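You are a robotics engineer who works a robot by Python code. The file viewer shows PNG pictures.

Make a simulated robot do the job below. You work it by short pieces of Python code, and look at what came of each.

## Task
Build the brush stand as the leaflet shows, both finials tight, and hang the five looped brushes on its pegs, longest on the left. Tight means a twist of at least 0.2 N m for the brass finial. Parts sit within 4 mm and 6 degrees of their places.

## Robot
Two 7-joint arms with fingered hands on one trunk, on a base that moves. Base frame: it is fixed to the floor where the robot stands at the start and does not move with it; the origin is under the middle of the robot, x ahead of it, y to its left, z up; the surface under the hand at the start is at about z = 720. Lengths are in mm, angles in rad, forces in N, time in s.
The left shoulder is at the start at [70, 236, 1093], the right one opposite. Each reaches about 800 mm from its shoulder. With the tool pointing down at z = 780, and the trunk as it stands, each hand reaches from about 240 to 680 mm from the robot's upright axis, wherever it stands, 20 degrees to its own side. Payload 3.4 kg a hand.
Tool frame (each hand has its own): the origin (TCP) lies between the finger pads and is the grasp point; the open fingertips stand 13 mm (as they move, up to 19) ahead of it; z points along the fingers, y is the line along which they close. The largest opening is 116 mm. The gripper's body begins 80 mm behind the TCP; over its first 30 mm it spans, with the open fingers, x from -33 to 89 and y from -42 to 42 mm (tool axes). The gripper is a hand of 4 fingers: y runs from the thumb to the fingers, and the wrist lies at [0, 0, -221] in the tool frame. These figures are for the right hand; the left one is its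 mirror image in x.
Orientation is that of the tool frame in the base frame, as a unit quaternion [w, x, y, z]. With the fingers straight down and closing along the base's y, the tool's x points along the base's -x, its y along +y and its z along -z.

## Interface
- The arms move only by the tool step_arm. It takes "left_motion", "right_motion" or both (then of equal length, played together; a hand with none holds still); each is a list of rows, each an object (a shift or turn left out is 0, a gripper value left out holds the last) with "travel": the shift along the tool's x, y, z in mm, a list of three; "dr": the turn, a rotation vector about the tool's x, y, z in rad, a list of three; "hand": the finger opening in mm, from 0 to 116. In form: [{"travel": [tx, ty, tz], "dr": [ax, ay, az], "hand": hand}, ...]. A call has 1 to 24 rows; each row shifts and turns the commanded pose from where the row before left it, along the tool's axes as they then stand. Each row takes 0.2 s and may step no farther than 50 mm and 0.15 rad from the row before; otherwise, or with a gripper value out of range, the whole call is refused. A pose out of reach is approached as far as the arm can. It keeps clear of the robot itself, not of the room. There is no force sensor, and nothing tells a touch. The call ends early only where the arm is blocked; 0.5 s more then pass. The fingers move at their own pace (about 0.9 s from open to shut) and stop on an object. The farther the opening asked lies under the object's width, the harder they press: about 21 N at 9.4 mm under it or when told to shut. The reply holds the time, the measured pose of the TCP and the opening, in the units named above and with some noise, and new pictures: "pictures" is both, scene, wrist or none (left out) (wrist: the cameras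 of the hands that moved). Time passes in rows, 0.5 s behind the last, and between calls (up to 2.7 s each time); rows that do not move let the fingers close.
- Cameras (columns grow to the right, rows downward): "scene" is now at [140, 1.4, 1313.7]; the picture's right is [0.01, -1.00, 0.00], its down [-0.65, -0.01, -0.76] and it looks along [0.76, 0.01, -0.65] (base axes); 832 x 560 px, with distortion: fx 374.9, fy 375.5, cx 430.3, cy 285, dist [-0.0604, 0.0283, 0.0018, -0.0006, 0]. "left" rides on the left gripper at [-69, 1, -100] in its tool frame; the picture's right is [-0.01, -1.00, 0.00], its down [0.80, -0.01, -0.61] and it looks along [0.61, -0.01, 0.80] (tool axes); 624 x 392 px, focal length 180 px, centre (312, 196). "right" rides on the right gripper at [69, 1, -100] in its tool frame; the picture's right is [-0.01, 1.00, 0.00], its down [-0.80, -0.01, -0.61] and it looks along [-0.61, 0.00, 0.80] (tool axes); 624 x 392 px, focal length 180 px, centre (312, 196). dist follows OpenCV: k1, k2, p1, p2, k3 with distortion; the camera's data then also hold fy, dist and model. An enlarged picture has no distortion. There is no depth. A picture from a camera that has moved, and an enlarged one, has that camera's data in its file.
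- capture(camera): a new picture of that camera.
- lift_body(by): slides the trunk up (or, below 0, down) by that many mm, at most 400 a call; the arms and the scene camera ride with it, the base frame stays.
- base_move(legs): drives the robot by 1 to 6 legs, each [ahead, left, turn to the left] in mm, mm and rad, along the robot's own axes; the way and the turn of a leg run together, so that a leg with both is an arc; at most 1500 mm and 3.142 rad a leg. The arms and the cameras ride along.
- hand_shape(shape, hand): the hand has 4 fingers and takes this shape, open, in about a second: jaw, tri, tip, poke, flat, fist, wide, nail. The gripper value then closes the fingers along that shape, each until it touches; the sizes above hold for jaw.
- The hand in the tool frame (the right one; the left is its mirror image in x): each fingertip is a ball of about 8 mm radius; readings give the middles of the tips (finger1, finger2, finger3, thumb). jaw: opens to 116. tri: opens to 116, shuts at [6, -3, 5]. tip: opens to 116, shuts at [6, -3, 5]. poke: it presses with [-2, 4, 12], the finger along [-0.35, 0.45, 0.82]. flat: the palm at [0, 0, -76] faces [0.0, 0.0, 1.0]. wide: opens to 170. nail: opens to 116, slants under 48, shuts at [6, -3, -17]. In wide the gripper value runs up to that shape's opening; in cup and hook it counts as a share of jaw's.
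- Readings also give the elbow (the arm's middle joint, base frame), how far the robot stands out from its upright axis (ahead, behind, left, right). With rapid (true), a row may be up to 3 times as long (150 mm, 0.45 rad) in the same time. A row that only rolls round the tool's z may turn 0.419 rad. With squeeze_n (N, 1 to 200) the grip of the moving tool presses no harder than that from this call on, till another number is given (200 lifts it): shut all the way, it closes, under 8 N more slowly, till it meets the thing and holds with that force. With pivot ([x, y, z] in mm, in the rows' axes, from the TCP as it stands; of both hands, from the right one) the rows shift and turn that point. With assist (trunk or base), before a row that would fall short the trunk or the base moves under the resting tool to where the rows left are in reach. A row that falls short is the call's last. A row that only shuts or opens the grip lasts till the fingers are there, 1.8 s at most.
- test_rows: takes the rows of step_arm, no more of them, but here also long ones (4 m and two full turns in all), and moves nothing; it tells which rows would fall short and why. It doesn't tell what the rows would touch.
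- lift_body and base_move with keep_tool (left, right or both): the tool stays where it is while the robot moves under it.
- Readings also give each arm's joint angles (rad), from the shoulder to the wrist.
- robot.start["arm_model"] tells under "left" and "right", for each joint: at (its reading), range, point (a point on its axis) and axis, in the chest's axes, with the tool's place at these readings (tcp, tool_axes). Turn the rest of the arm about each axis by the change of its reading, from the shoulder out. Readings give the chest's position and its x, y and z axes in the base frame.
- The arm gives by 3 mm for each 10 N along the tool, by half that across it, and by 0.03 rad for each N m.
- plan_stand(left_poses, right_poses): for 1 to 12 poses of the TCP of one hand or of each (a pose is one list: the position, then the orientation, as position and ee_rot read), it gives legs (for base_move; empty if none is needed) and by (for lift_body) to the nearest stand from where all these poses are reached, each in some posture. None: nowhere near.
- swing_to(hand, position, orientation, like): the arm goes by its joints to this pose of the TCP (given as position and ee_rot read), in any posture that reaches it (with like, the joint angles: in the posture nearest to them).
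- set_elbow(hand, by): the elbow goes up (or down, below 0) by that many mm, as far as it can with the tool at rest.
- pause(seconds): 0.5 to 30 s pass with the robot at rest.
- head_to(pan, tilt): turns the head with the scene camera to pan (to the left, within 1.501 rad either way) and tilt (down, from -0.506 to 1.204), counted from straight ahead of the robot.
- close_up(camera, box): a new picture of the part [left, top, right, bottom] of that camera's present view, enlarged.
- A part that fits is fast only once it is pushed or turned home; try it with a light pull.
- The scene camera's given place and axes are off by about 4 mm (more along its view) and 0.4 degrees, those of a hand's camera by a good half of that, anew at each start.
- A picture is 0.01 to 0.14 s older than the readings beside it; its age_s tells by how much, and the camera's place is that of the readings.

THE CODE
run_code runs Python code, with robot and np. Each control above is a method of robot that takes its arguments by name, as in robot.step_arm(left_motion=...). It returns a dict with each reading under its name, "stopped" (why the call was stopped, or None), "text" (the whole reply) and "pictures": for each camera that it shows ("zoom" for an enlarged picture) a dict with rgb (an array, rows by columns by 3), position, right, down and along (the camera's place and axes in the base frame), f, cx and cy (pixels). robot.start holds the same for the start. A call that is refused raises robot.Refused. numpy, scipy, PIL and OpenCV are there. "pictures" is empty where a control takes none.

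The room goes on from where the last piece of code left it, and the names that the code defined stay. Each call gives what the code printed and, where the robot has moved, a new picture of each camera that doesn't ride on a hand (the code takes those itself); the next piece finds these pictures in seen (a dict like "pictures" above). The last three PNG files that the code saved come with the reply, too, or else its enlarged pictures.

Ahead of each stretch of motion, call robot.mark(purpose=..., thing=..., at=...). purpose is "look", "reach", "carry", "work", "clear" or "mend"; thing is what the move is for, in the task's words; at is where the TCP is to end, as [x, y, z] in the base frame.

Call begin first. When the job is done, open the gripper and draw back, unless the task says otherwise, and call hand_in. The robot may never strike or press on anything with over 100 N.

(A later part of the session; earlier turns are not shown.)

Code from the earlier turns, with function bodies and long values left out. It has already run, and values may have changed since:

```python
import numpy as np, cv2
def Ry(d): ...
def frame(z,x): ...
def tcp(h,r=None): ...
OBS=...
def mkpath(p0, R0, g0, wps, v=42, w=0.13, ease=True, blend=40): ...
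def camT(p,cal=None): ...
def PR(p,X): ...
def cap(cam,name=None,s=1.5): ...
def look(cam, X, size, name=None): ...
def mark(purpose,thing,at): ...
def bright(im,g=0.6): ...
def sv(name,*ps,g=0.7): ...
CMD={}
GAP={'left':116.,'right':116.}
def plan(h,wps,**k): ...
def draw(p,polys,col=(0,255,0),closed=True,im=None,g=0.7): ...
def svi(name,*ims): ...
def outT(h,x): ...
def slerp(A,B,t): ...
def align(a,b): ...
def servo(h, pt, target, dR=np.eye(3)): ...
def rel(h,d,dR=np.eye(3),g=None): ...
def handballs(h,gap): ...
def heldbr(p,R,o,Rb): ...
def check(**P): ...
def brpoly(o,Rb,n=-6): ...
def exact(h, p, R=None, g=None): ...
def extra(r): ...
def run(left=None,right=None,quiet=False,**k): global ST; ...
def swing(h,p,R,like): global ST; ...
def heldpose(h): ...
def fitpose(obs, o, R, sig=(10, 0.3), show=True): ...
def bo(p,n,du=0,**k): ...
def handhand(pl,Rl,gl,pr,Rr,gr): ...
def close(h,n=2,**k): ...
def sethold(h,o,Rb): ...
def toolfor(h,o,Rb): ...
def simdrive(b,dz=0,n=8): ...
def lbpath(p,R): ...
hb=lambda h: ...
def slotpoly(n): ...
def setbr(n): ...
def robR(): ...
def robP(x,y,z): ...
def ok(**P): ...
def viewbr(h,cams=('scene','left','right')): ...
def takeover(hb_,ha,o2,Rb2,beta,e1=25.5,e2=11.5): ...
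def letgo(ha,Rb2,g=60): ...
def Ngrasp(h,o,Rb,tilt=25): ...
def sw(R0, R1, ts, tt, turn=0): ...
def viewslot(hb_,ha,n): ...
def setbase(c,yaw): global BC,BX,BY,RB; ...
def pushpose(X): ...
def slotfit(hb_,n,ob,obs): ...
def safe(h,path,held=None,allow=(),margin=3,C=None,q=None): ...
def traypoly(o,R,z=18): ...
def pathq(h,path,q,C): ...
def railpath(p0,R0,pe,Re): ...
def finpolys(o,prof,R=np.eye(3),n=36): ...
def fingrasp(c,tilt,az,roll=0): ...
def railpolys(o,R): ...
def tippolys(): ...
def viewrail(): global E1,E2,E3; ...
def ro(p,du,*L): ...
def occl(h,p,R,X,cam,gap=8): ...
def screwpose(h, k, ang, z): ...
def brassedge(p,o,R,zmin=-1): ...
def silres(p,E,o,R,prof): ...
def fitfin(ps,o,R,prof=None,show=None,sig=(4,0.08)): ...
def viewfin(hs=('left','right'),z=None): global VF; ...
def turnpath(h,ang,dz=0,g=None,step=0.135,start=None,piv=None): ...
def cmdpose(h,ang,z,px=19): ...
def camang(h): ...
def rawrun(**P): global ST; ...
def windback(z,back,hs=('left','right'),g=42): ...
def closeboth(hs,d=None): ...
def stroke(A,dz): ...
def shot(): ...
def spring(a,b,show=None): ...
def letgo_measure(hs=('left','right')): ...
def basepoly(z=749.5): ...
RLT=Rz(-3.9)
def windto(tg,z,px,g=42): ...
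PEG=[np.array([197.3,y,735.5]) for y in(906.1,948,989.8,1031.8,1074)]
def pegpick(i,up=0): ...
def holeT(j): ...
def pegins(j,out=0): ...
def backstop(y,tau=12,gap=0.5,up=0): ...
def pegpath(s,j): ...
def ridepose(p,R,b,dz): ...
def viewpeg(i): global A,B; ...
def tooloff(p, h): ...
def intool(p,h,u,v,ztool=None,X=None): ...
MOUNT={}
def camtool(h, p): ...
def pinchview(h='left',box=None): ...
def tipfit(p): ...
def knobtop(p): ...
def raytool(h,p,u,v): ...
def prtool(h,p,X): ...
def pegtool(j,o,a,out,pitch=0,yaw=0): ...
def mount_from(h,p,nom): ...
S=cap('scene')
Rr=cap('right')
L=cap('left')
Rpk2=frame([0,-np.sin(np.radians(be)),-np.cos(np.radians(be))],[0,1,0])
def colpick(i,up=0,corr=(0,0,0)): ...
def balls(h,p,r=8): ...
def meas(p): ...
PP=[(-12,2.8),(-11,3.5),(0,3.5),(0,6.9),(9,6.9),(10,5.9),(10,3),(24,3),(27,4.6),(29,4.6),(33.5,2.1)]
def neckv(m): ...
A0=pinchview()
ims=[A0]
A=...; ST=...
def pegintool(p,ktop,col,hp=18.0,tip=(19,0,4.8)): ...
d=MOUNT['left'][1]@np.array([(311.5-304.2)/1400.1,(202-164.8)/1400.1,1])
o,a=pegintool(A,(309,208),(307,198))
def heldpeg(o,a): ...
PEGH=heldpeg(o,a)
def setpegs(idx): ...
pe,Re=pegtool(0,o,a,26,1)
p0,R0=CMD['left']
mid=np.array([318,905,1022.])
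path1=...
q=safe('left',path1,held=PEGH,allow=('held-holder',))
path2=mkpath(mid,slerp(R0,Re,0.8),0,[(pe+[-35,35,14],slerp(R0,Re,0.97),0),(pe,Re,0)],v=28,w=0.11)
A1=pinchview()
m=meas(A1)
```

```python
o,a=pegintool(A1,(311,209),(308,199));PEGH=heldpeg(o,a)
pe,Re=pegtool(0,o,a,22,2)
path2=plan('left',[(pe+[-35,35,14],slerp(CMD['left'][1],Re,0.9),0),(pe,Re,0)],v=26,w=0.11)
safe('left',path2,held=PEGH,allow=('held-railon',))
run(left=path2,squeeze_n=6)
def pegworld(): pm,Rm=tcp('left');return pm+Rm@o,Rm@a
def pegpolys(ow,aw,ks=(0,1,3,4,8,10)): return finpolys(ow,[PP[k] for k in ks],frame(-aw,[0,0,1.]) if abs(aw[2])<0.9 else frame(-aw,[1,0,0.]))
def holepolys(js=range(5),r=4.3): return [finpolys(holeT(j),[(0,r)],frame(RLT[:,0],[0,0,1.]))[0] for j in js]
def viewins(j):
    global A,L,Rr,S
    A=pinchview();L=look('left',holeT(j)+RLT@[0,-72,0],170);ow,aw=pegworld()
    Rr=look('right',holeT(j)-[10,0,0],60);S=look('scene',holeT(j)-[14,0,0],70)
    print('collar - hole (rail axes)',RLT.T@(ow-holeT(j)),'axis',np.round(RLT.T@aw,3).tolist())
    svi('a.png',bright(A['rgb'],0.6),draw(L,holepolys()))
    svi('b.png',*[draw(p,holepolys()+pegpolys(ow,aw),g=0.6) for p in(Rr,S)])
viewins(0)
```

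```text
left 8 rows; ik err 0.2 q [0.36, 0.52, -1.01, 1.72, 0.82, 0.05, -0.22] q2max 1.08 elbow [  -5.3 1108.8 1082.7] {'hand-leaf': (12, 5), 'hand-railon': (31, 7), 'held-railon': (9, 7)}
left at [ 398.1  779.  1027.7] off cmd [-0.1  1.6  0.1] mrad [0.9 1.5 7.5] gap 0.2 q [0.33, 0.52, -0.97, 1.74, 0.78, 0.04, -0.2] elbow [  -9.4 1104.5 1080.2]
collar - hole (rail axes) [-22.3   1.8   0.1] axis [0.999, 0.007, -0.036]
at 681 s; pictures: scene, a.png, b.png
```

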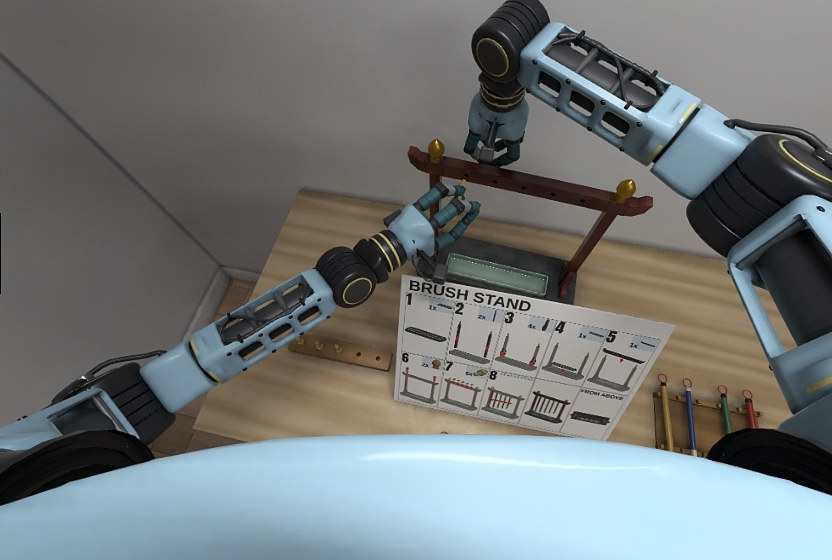

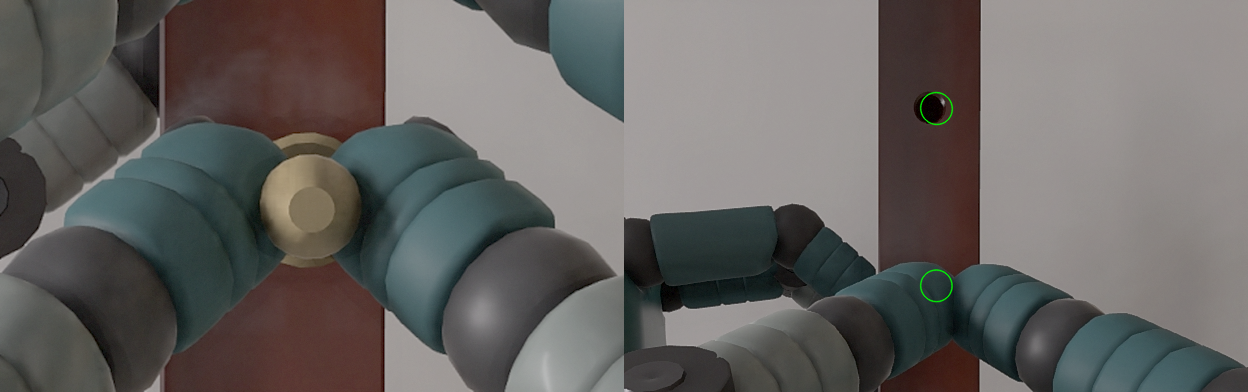

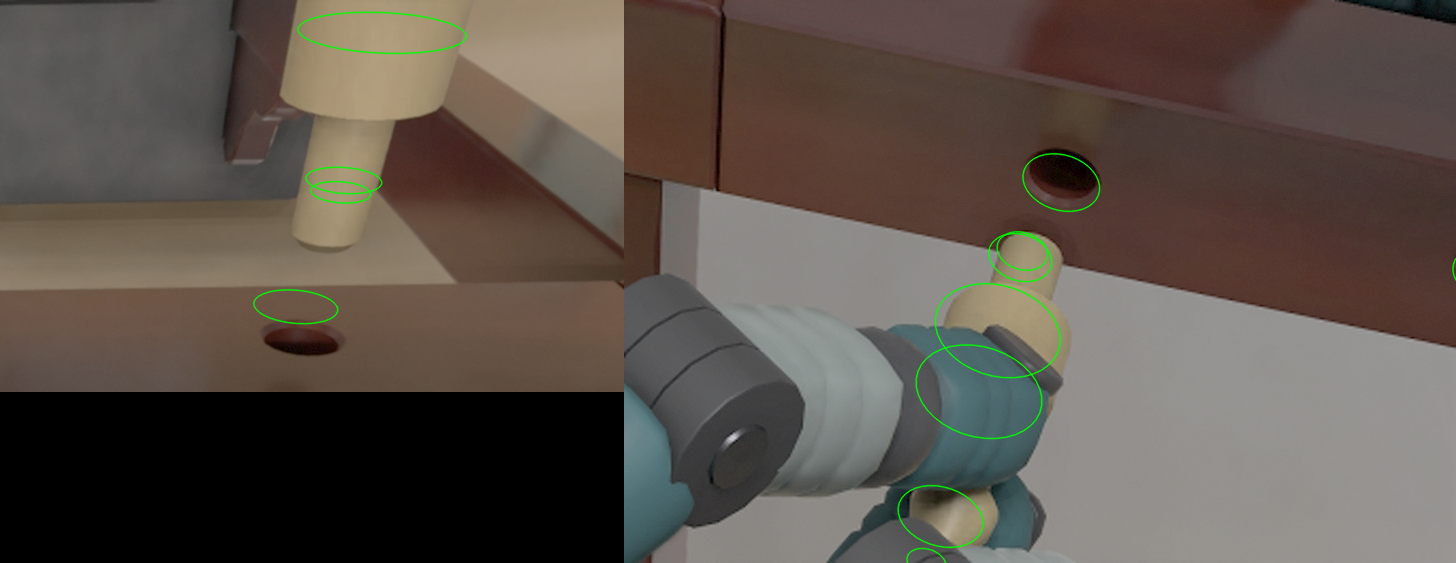

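```python
from scipy.optimize import least_squares
def diffmeas(j,obs):
    # obs: (picture, hole px, tenon tip px); returns tip - hole in rail axes
    H=holeT(j)
    def res(d):
        r=[]
        for p,uh,ut in obs:
            sc=p['f']/np.linalg.norm(camT(p)[0]-H);b=np.array(uh)-PR(p,H[None])[0]
            r+=list((PR(p,(H+RLT@d)[None])[0]+b-np.array(ut))/sc)
        return r
    s=least_squares(res,[-10,0,0]);return s.x,np.round(s.fun,2)
print(diffmeas(0,[(S,(439,176),(406,249)),(Rr,(303,338),(326,240))]))
# own camera
def ownmeas(j,A,L,ktop,col,holepx,jh,hp=18):
    c,M=camT(A)
    def pt(uv,D): return c+M@np.array([(uv[0]-A['cx'])/A['f'],(uv[1]-A['cy'])/A['f'],1])*D
    k=pt(ktop,138.1-(33.5-hp));cc=pt(col,138.1+hp-9);aw=(cc-k)/np.linalg.norm(cc-k);tip=cc+21*aw
    cl,Ml=camT(L);dl=Ml@np.array([(holepx[0]-L['cx'])/L['f'],(holepx[1]-L['cy'])/L['f'],1]);n=RLT[:,0]
    Hh=cl+dl*((holeT(jh)-cl)@n)/(dl@n)
    return RLT.T@(tip-c-(Hh-cl))-RLT.T@(holeT(j)-holeT(jh)),RLT.T@aw,RLT.T@(Hh-holeT(jh))
r=ownmeas(0,A,L,(311,209),(308,199),(306,108),2);print(r[0],np.round(r[1],3).tolist(),r[2])
```

```text
(array([-7.8,  1.4, -3.7]), array([0.2, 0.1, 0.2, 0.1]))
[-4.8  0.7 -3.7] [0.999, 0.008, -0.036] [0.  0.  1.6]
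at 681 s; pictures: none, as the robot has not moved
```

```python
EW=np.array([2.8,-0.8,-3.4])
def pegest():
    ow,aw=pegworld();return RLT.T@(ow-holeT(JH))+EW,RLT.T@aw
JH=0
def pegto(out,pitch=0.5,dy=0,dz=0):
    ow,aw=pegworld();dR=align(aw,RLT@Ry(pitch)@[1,0,0])
    p,R=servo('left',ow+RLT@EW,holeT(JH)+RLT@[-out,dy,dz],dR);return (p,R,0)
t=pegto(15);path=plan('left',[t],v=4);safe('left',path,allow=('hand-railon',))
run(left=path,squeeze_n=6)
def viewins(j):
    global A,L,Rr,S
    A=pinchview();L=look('left',holeT(j)+RLT@[0,-72,0],170);ow,aw=pegworld();ow=ow+RLT@EW
    Rr=look('right',holeT(j)-[7,0,0],60);S=look('scene',holeT(j)-[12,0,0],70)
    e=pegest();print('collar - hole (rail axes)',e[0],'axis',np.round(e[1],3).tolist(),ST['left_fingertips'])
    svi('a.png',bright(A['rgb'],0.6),bright(L['rgb'],0.6))
    svi('b.png',*[bright(p['rgb'],0.6) for p in(Rr,S)])
viewins(0)
```

```text
left 2 rows; ik err 0.1 q [0.39, 0.52, -1.04, 1.7, 0.78, 0.1, -0.18] q2max 0.52 elbow [   2.4 1110.9 1085.4] {'hand-leaf': (14, 0), 'hand-railon': (27, 1)}
left at [ 401.8  776.9 1028.3] off cmd [-0.5  0.5 -1.6] mrad [2.4 0.5 7.7] gap 0.2 q [0.37, 0.52, -1.02, 1.71, 0.78, 0.09, -0.19] elbow [  -0.1 1112.  1084.5]
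collar - hole (rail axes) [-15.5  -1.1  -1.8] axis [1.0, 0.0, -0.008] [[-19.1, 5.2, 4.5], [18.5, 8.9, 5.2], [18.4, -7.9, 4.6], [-18.3, -7.1, 3.1]]
at 682 s; pictures: scene, a.png, b.png
```

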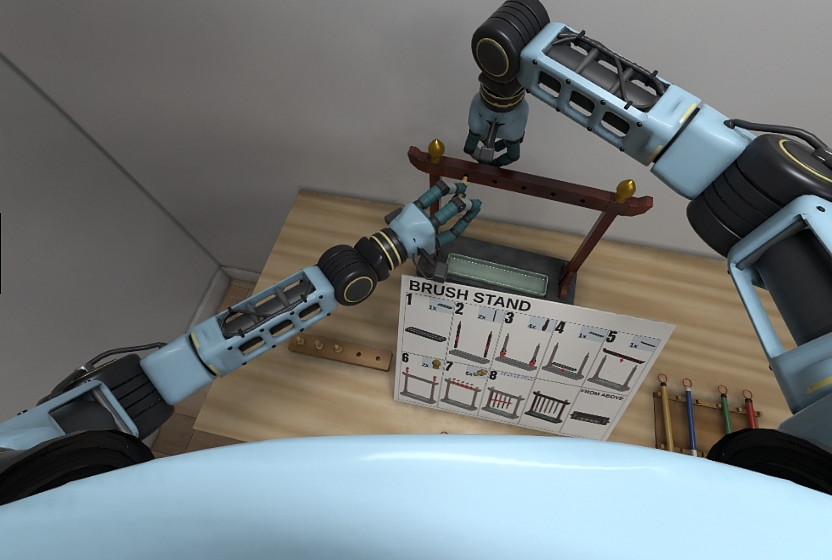

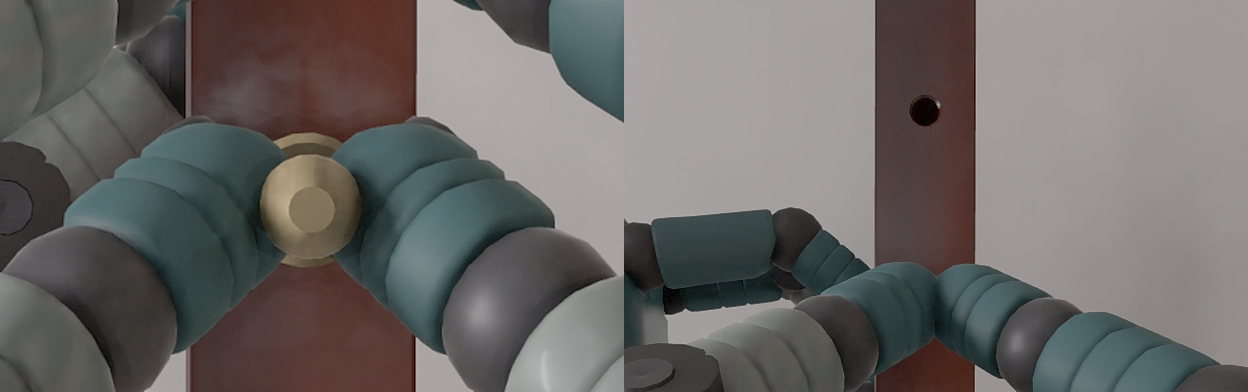

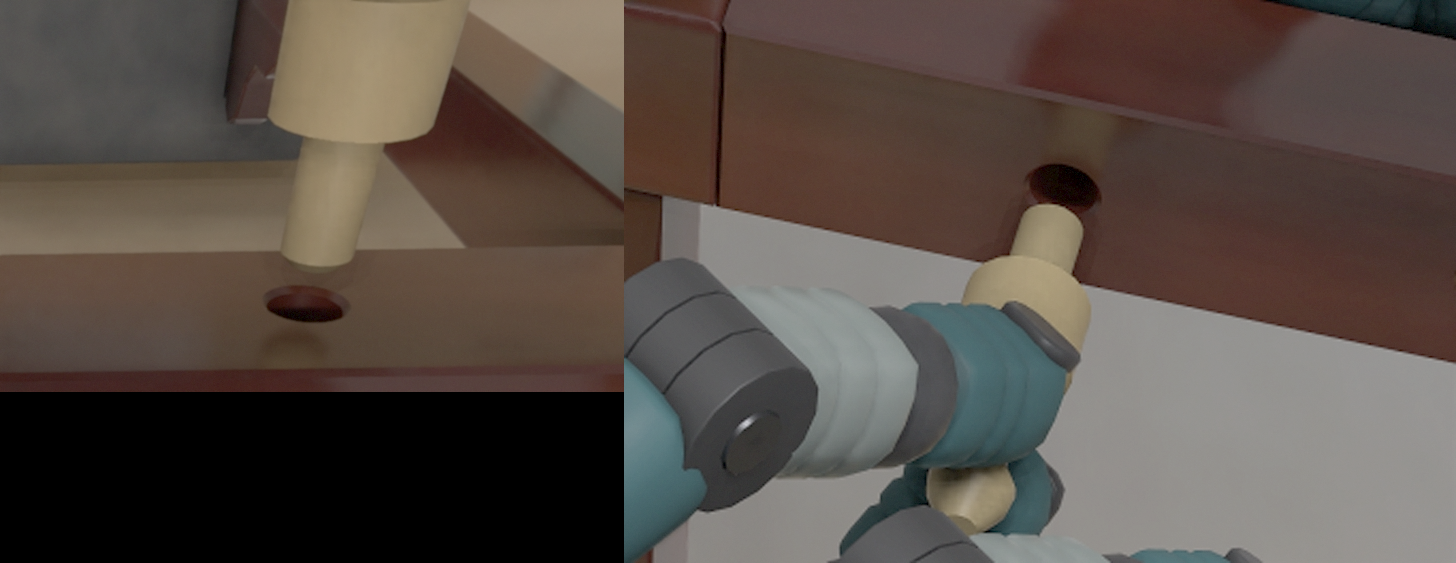

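```python
print(diffmeas(0,[(S,(440,189),(427,221)),(Rr,(306,303),(317,261))]))
r=ownmeas(0,A,L,(311,209),(308,199),(301,110),2);print(r[0],np.round(r[1],3).tolist(),r[2])
```

```text
(array([-3.4,  0.6, -1.5]), array([-0., -0., -0., -0.]))
[-0.  -0.7 -0.5] [1.0, -0.002, -0.006] [-0.   0.7  2.8]
at 682 s; pictures: none, as the robot has not moved
```

```python
EW=np.array([2.8,0.2,-2.6])
mark('work','second peg',pegtool(0,o,a,0)[0])
path=[rel('left',RLT@[1.5,0,1.0]),rel('left',RLT@[4,0,1.1]),rel('left',RLT@[6.5,0,1.1]),rel('left',RLT@[9,0,1.1])]
run(left=path,squeeze_n=6)
viewins(0)
```

```text
left at [ 411.4  777.2 1029.4] off cmd [ 0.1  1.4 -1.6] mrad [2.4 0.5 7.7] gap 0.3 q [0.41, 0.51, -1.04, 1.68, 0.78, 0.09, -0.18] elbow [   6.2 1107.3 1085.4]
collar - hole (rail axes) [-5.9  0.8  0.1] axis [1.0, 0.0, -0.008] [[-19.1, 5.2, 4.5], [18.5, 8.9, 5.2], [18.4, -7.9, 4.6], [-18.3, -7.1, 3.1]]
at 684 s; pictures: scene, a.png, b.png
```

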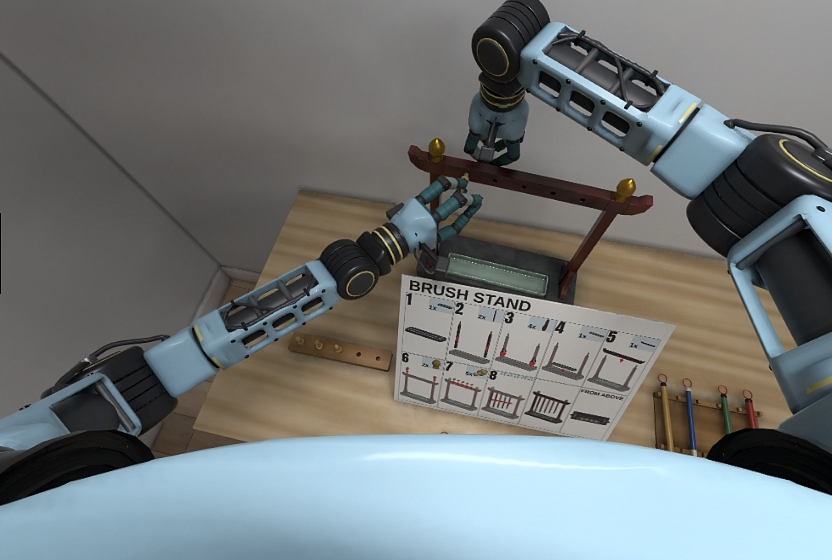

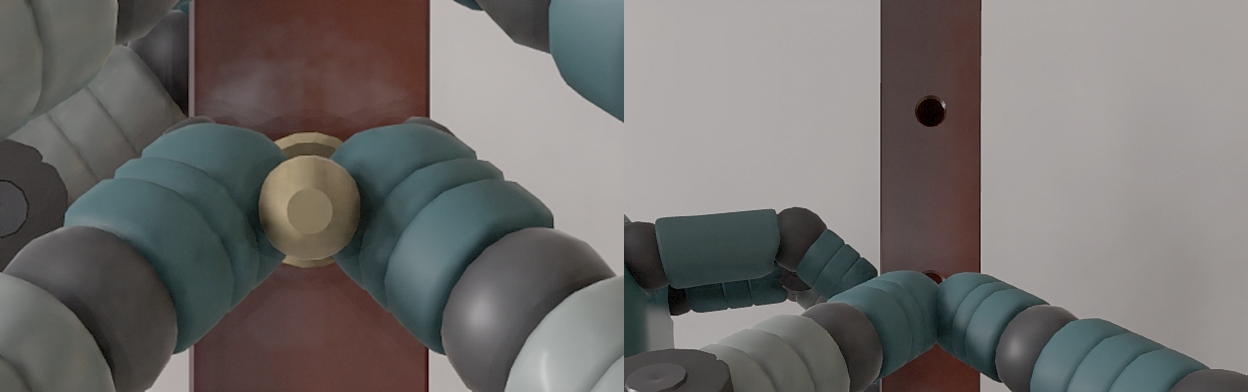

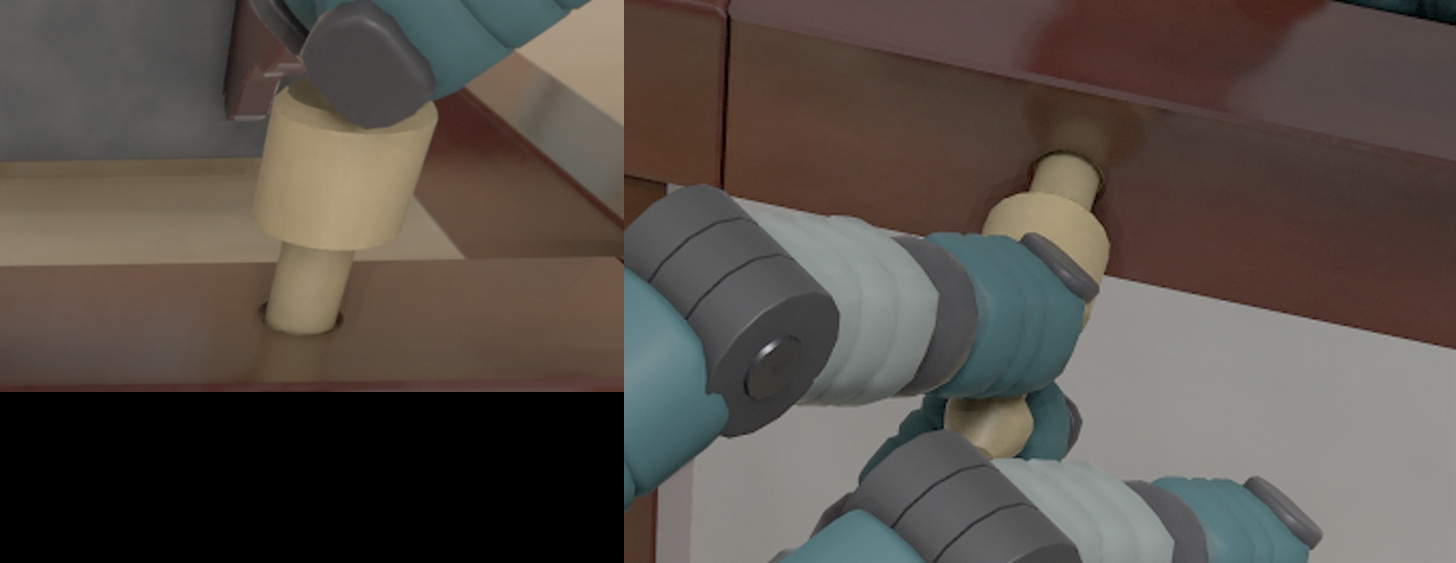

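```python
R0pic=cap('right')
run(left=[rel('left',RLT@[x,-0.3,0]) for x in(1.5,3.5,5.5,7)],squeeze_n=10)
print(np.round(tcp('right')[0]-CMD['right'][0],1),ST['right_fingertips'])
viewins(0)
```

```text
left at [ 417.9  776.  1029.4] off cmd [-0.3  1.  -1.6] mrad [2.4 0.5 7.7] gap 0.2 q [0.43, 0.5, -1.05, 1.66, 0.79, 0.1, -0.16] elbow [  13.5 1108.6 1086.9]
[ 0.2  0.  -0.8] [[19.6, 5.2, 3.8], [-18.8, 5.1, 4.0], [-18.9, -5.1, 4.2], [18.1, -3.9, 3.0]]
collar - hole (rail axes) [0.7 0.1 0.1] axis [1.0, 0.0, -0.008] [[-18.8, 4.0, 4.2], [19.2, 8.4, 4.9], [18.4, -7.9, 4.6], [-18.3, -7.1, 3.1]]
at 685 s; pictures: scene, a.png, b.png
```

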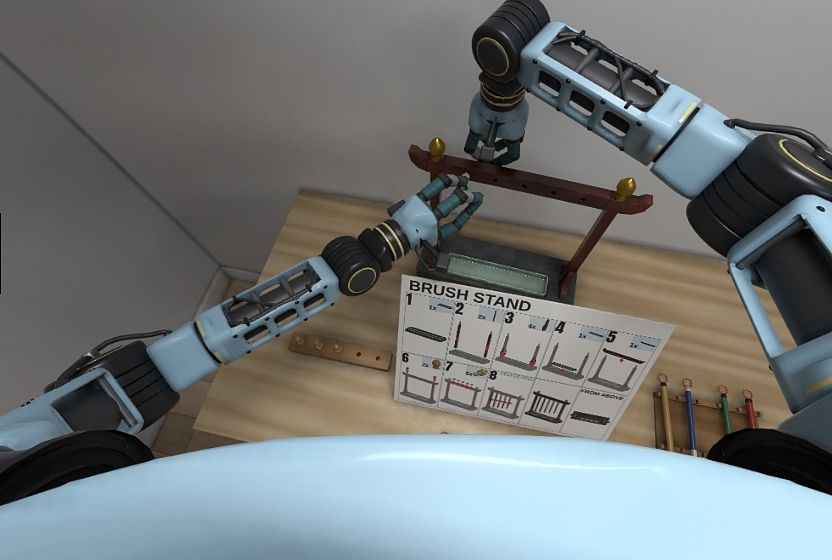

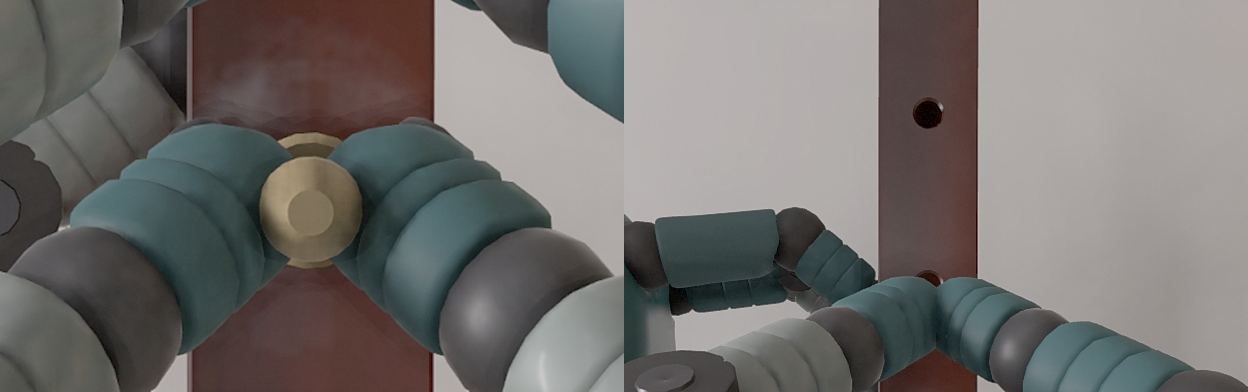

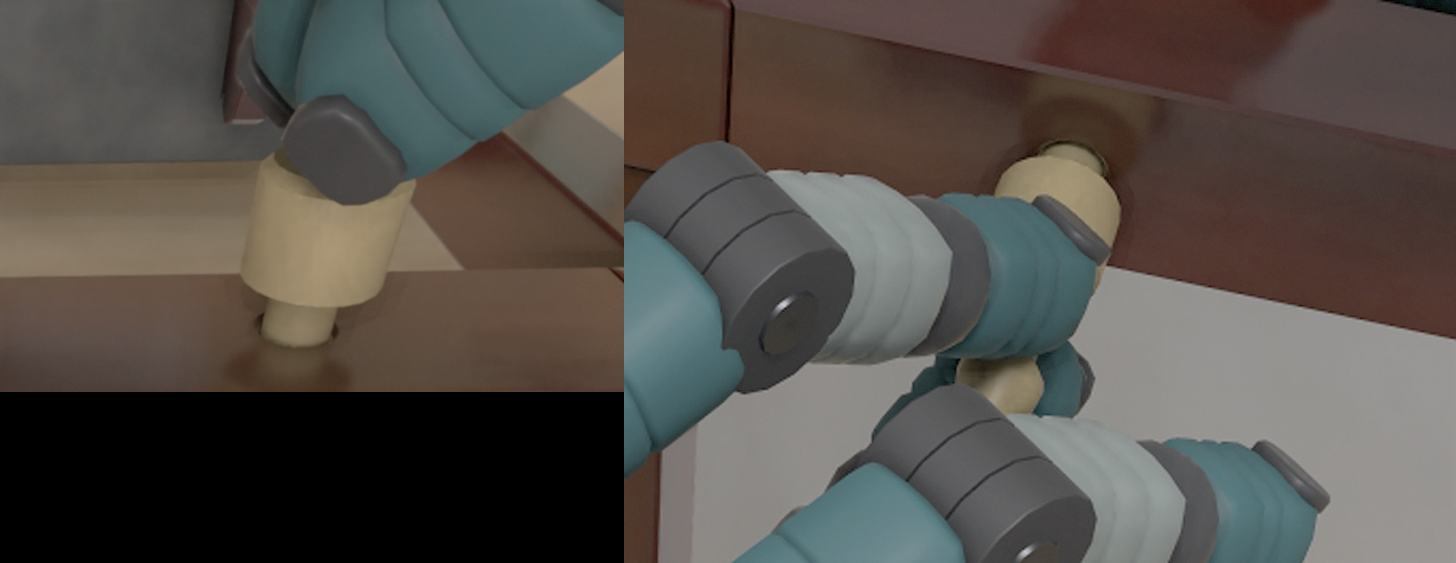

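```python
run(left=[rel('left',RLT@[x,0,0]) for x in(2,4,6,7.5)],squeeze_n=10)
print(np.round(tcp('right')[0]-CMD['right'][0],1),ST['right_fingertips'])
viewins(0)
```

```text
left at [ 423.3  775.5 1029.3] off cmd [-2.4  1.  -1.7] mrad [1.3 1.3 6.3] gap 0.2 q [0.46, 0.49, -1.07, 1.63, 0.79, 0.11, -0.15] elbow [  16.7 1108.8 1088.9]
[ 1.2  0.4 -0. ] [[19.6, 5.2, 3.8], [-18.8, 5.1, 4.0], [-18.9, -5.1, 4.2], [18.1, -3.9, 3.0]]
collar - hole (rail axes) [ 6.1 -0.1  0. ] axis [1.0, -0.001, -0.009] [[-18.8, 4.0, 4.2], [19.2, 8.4, 4.9], [18.4, -7.9, 4.6], [-18.3, -7.1, 3.1]]
at 686 s; pictures: scene, a.png, b.png
```

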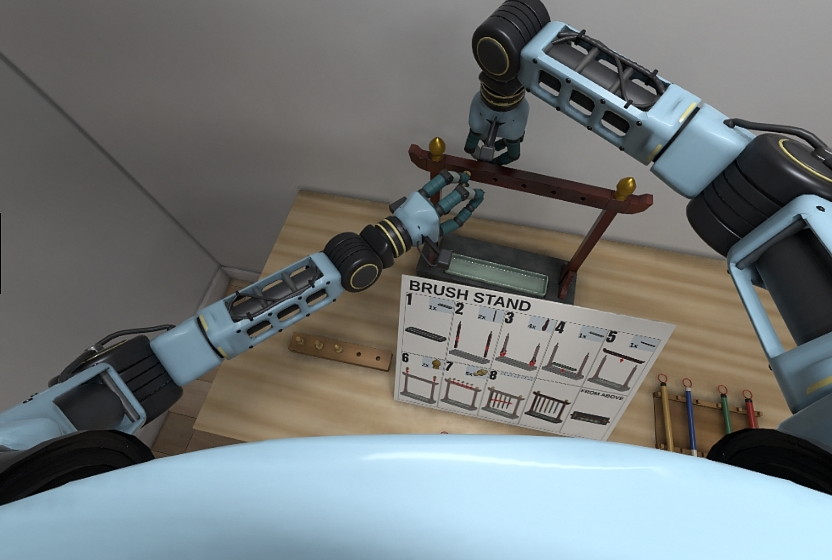

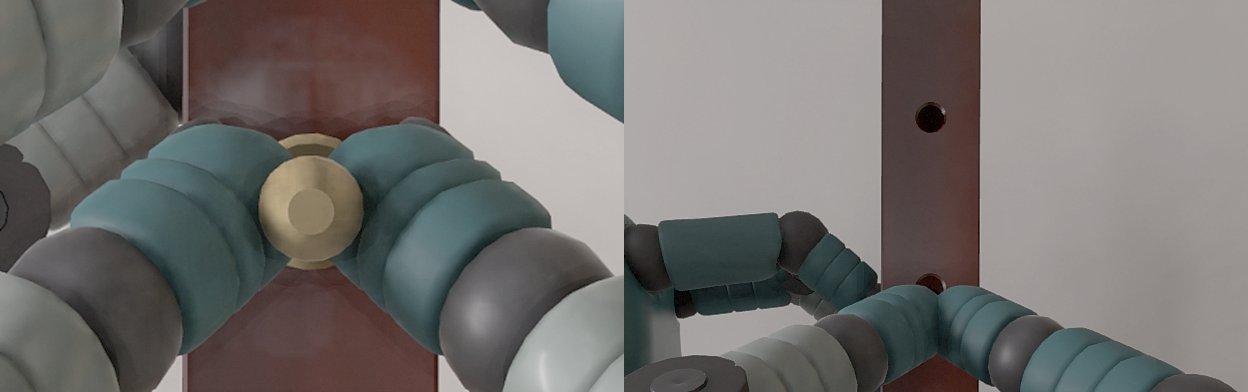

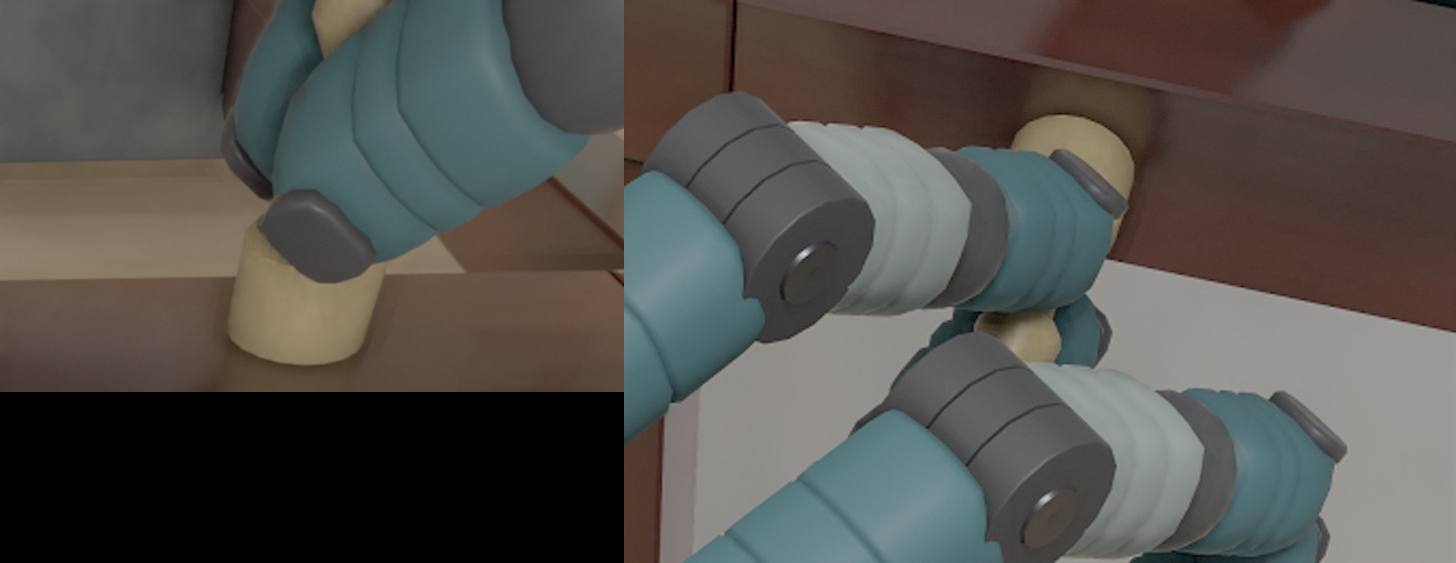

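```python
run(left=[rel('left',RLT@[x,0,0]) for x in(-2.5,-5.5,-8.5)],squeeze_n=8)
viewins(0)
```

```text
left at [ 418.2  776.4 1029.3] off cmd [ 1.   1.3 -1.7] mrad [4.  2.9 7.7] gap 0.2 q [0.43, 0.5, -1.05, 1.66, 0.78, 0.1, -0.16] elbow [  10.  1104.6 1087.6]
collar - hole (rail axes) [ 0.9  0.6 -0. ] axis [1.0, 0.0, -0.01] [[-19.4, 4.7, 3.8], [19.2, 8.4, 4.9], [18.4, -7.9, 4.6], [-18.3, -7.1, 3.1]]
at 687 s; pictures: scene, a.png, b.png
```

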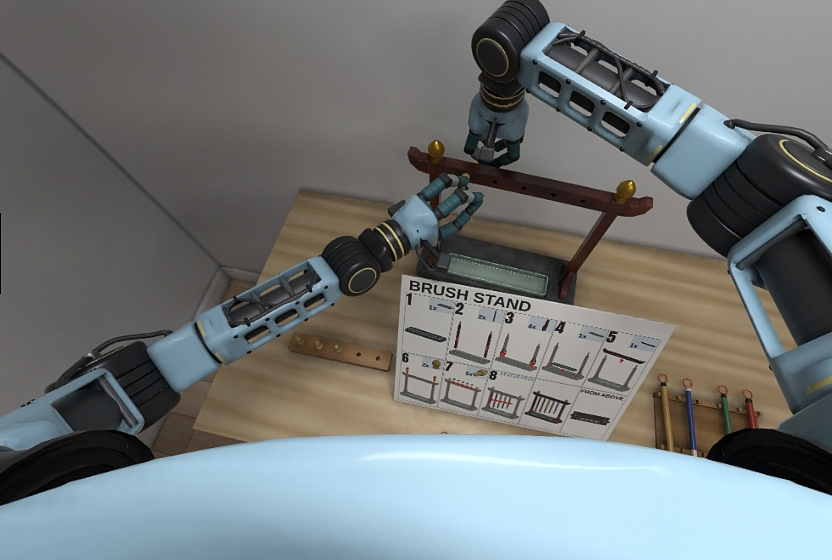

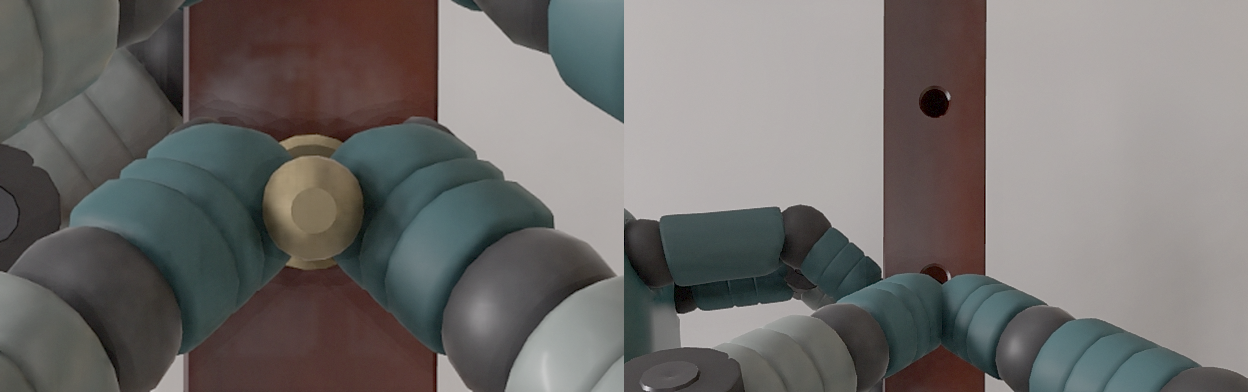

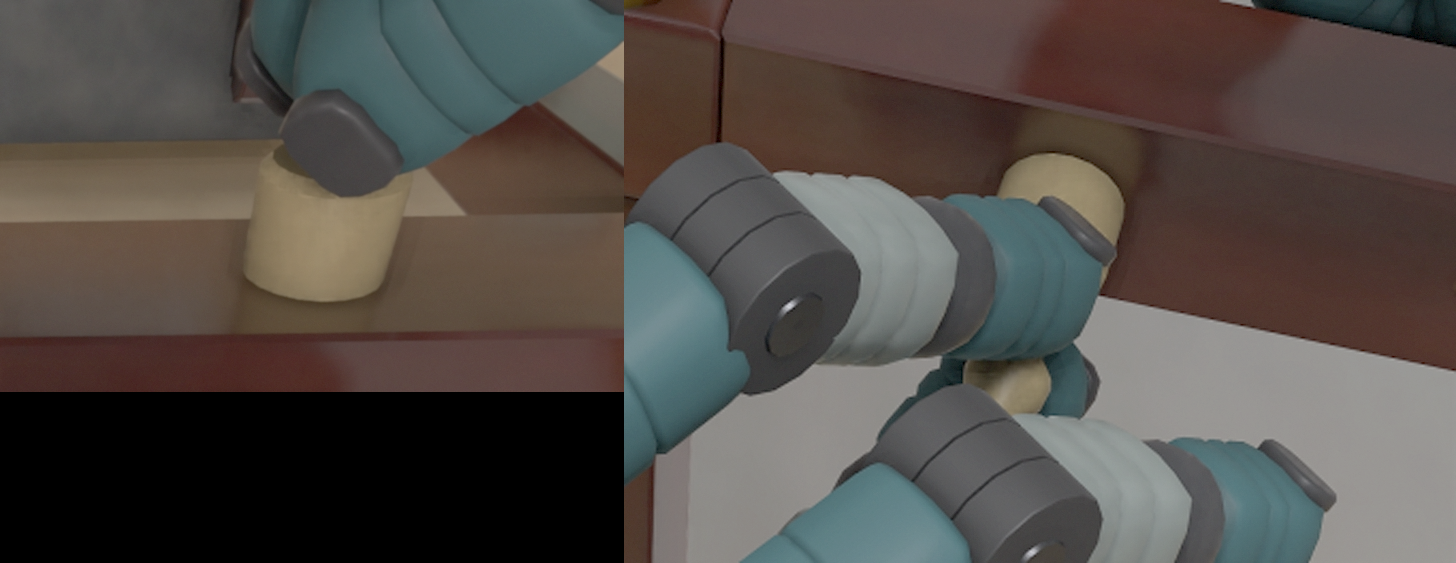

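```python
def neckpick(i,up=0): return PEG[i]+[0,-13,33.5+up],Rpk2
def addpeg(j): OBS['pegin%d'%j]=(holeT(j)-RLT[:,0]*17,RLT,[17,5,5])
def back_to_peg(i,j):
    p0,R0=CMD['left'];pp,Rp=neckpick(i)
    first=[rel('left',RLT@[1.2,0,0],g=17),rel('left',RLT@[0.5,0,0],g=17)]
    p1=first[-1][0]
    path=first+mkpath(p1,R0,17,[(p1+RLT@[-28,0,3],R0,17),(p1+[-70,55,18],slerp(R0,Rp,0.08),17),(np.array([305,max(p1[1]+130,915),1015]),slerp(R0,Rp,0.35),17),(pp+[18,-5,110],slerp(R0,Rp,0.92),17),(pp+[0,0,42],Rp,17)],v=40,w=0.13,blend=25)
    path+=mkpath(pp+[0,0,42],Rp,17,[(pp,Rp,17)],v=14)
    return path
addpeg(0)
path=back_to_peg(2,0)
safe('left',path,allow=('hand-pegs2','hand-pegin0','hand-railon'))
mark('clear','second peg',path[3][0])
run(left=path[:4],quiet=True)
mark('reach','third peg',path[-1][0])
run(left=path[4:])
A=pinchview();print(meas(A),ST['left_fingertips'],outT('left',np.array([19,0,5.]))-PEG[2])
sv('a.png',A,look('scene',holeT(0),90))
```

```text
left 23 rows; ik err 0.2 q [0.34, 0.86, -1.06, 1.44, 1.65, -0.91, -0.1] q2max 1.2 elbow [ -41.  1179.  1128.8] {'hand-leaf': (15, 5), 'hand-table': (30, 22), 'hand-holder': (10, 22), 'hand-railon': (11, 0), 'hand-pegs2': (1, 20), 'hand-pegs3': (24, 22), 'hand-pegin0': (-1, 1)}
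left at [195.6 977.5 774.2] off cmd [-1.   0.7  0.2] mrad [1.7 3.4 0.4] gap 17.8 q [0.33, 0.87, -1.04, 1.45, 1.64, -0.91, -0.09] elbow [ -44.6 1178.8 1129.2]
{'tops': [125, 129], 'knob': (294, 204, 97), 'col': (138, 223)} [[-19.0, 16.8, 4.9], [18.5, 16.2, 6.0], [18.1, -16.8, 3.9], [-17.8, -16.0, 3.2]] [-1.1 -0.1 18.3]
at 693 s; pictures: scene, a.png
```

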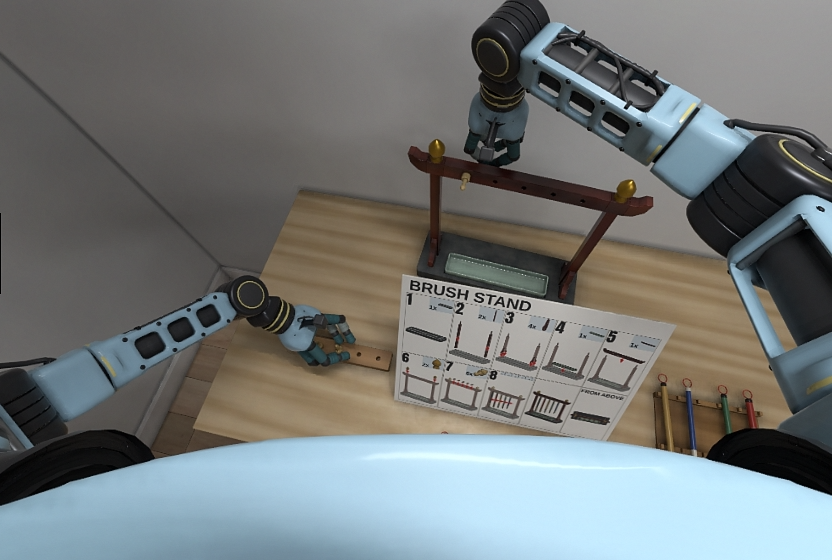

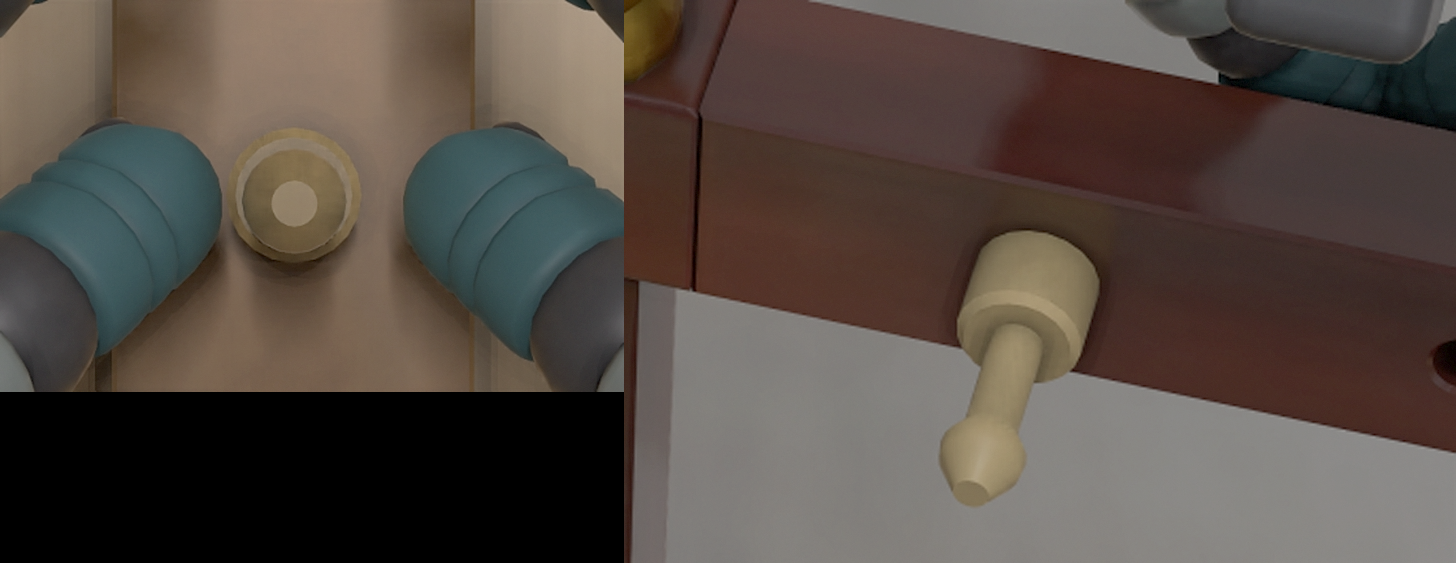

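```python
def pegalign(A,tries=2):
    for k in range(tries+1):
        m=meas(A);u,v=m['knob'][0],neckv(m);print('neck',u,v,m['tops'])
        assert m['knob'][2]>60
        if abs(v-203)<=4 and abs(u-311)<=9: return True
        if k==tries: return False
        run(left=[rel('left',[(311-u)/10.1*0.9,(v-203)/10.1*0.9,0],g=max(GAP['left']-3.5,10) if GAP['left']>13 else GAP['left'])]*2,quiet=True);A=pinchview()
if pegalign(A):
    run(left=[(*CMD['left'],0)],squeeze_n=6)
A=pinchview();print(meas(A),ST['left_fingertips'])
sv('a.png',A)
```

```text
neck 294 197 [125, 129]
neck 315 202 [127, 129]
left at [197.9 976.2 773.7] off cmd [-0.2 -0.1 -0.3] mrad [3.2 1.1 1.2] gap 0.8 q [0.33, 0.86, -1.04, 1.44, 1.64, -0.92, -0.09] elbow [ -44.8 1177.2 1126.4]
{'tops': [128, 126], 'knob': (309, 208, 108), 'col': (141, 227)} [[-18.9, 6.2, 4.2], [18.9, 9.4, 4.2], [19.4, -7.8, 6.1], [-18.0, -6.2, 3.6]]
at 695 s; pictures: scene, a.png
```

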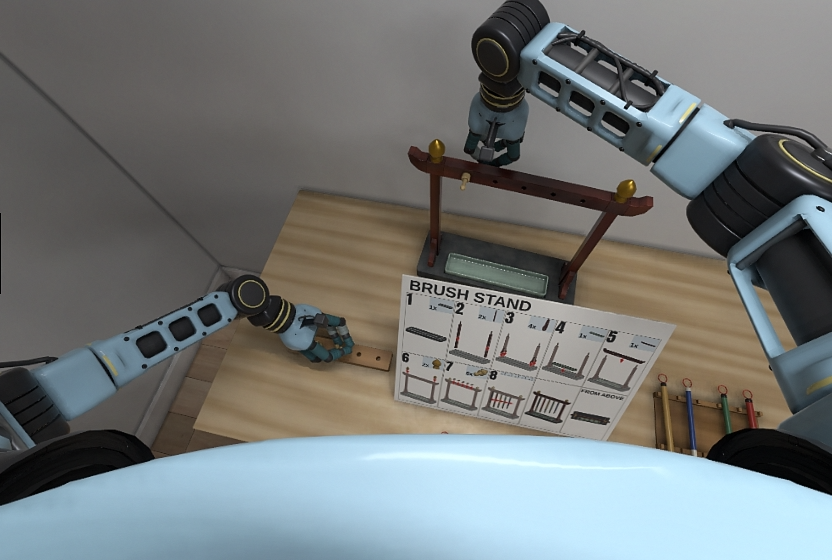

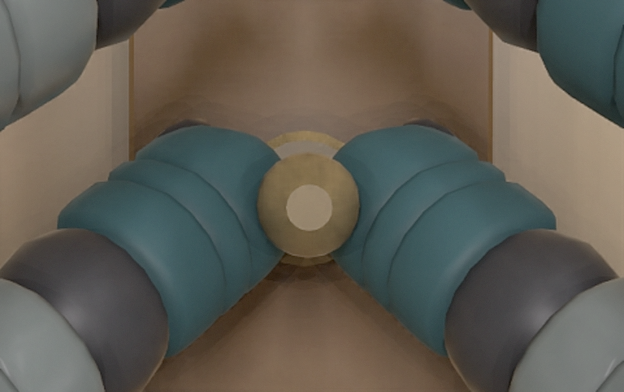

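```python
EW=np.array([0.5,0.2,-2.6])
def carrypeg(j,out=17,pitch=0.8):
    p0,R0=CMD['left'];pe,Re=pegtool(j,o,a,out,pitch);pe=pe-RLT@EW+[0,-1.2,1.4]
    up=[rel('left',[0,0,z]) for z in(3,9,18)]
    mid=np.array([305,max(pe[1]+150,905),1025.])
    path=up+mkpath(up[-1][0],R0,0,[(p0+[0,0,42],R0,0),(p0*[1,1,0]+[20,-5,890],slerp(R0,Re,0.15),0),(mid,slerp(R0,Re,0.7),0),(pe+[-48,42,20],slerp(R0,Re,0.96),0),(pe+RLT@[-14,0,2],Re,0)],v=38,w=0.12,blend=30)
    return path+[(pe+RLT@[-6,0,0.5],Re,0),(pe+RLT@[-1.5,0,0],Re,0),(pe,Re,0)]
o,a=pegintool(A,(309,208),(307,198));PEGH=heldpeg(o,a);setpegs([3,4]);JH=1
path=carrypeg(1)
safe('left',path,held=PEGH,allow=('held-holder','held-railon'))
mark('carry','third peg',path[-1][0])
run(left=path,squeeze_n=6)
viewins(1)
```

```text
left 23 rows; ik err 0.2 q [0.28, 0.33, -0.94, 1.67, 0.52, -0.01, -0.09] q2max 1.21 elbow [  -6.7 1060.7 1059.2] {'hand-leaf': (9, 22), 'hand-table': (33, 0), 'hand-holder': (13, 0), 'hand-railon': (27, 22), 'hand-pegin0': (30, 22), 'hand-pegs3': (20, 0), 'arm-leaf': (22, 22), 'held-table': (11, 0), 'held-holder': (-10, 0), 'held-railon': (5, 22), 'held-pegin0': (21, 17), 'held-pegs3': (29, 2)}
left at [ 398.8  727.7 1029.9] off cmd [-0.6 -0.2 -0.8] mrad [ 0.1 -0.6  5.3] gap 1.0 q [0.26, 0.33, -0.93, 1.68, 0.5, -0.01, -0.09] elbow [ -12.2 1057.8 1061.3]
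collar - hole (rail axes) [-17.5  -1.3   0.6] axis [1.0, 0.005, -0.013] [[-18.9, 6.2, 4.2], [18.9, 9.4, 4.2], [18.9, -8.1, 4.0], [-18.0, -6.2, 3.6]]
at 700 s; pictures: scene, a.png, b.png
```

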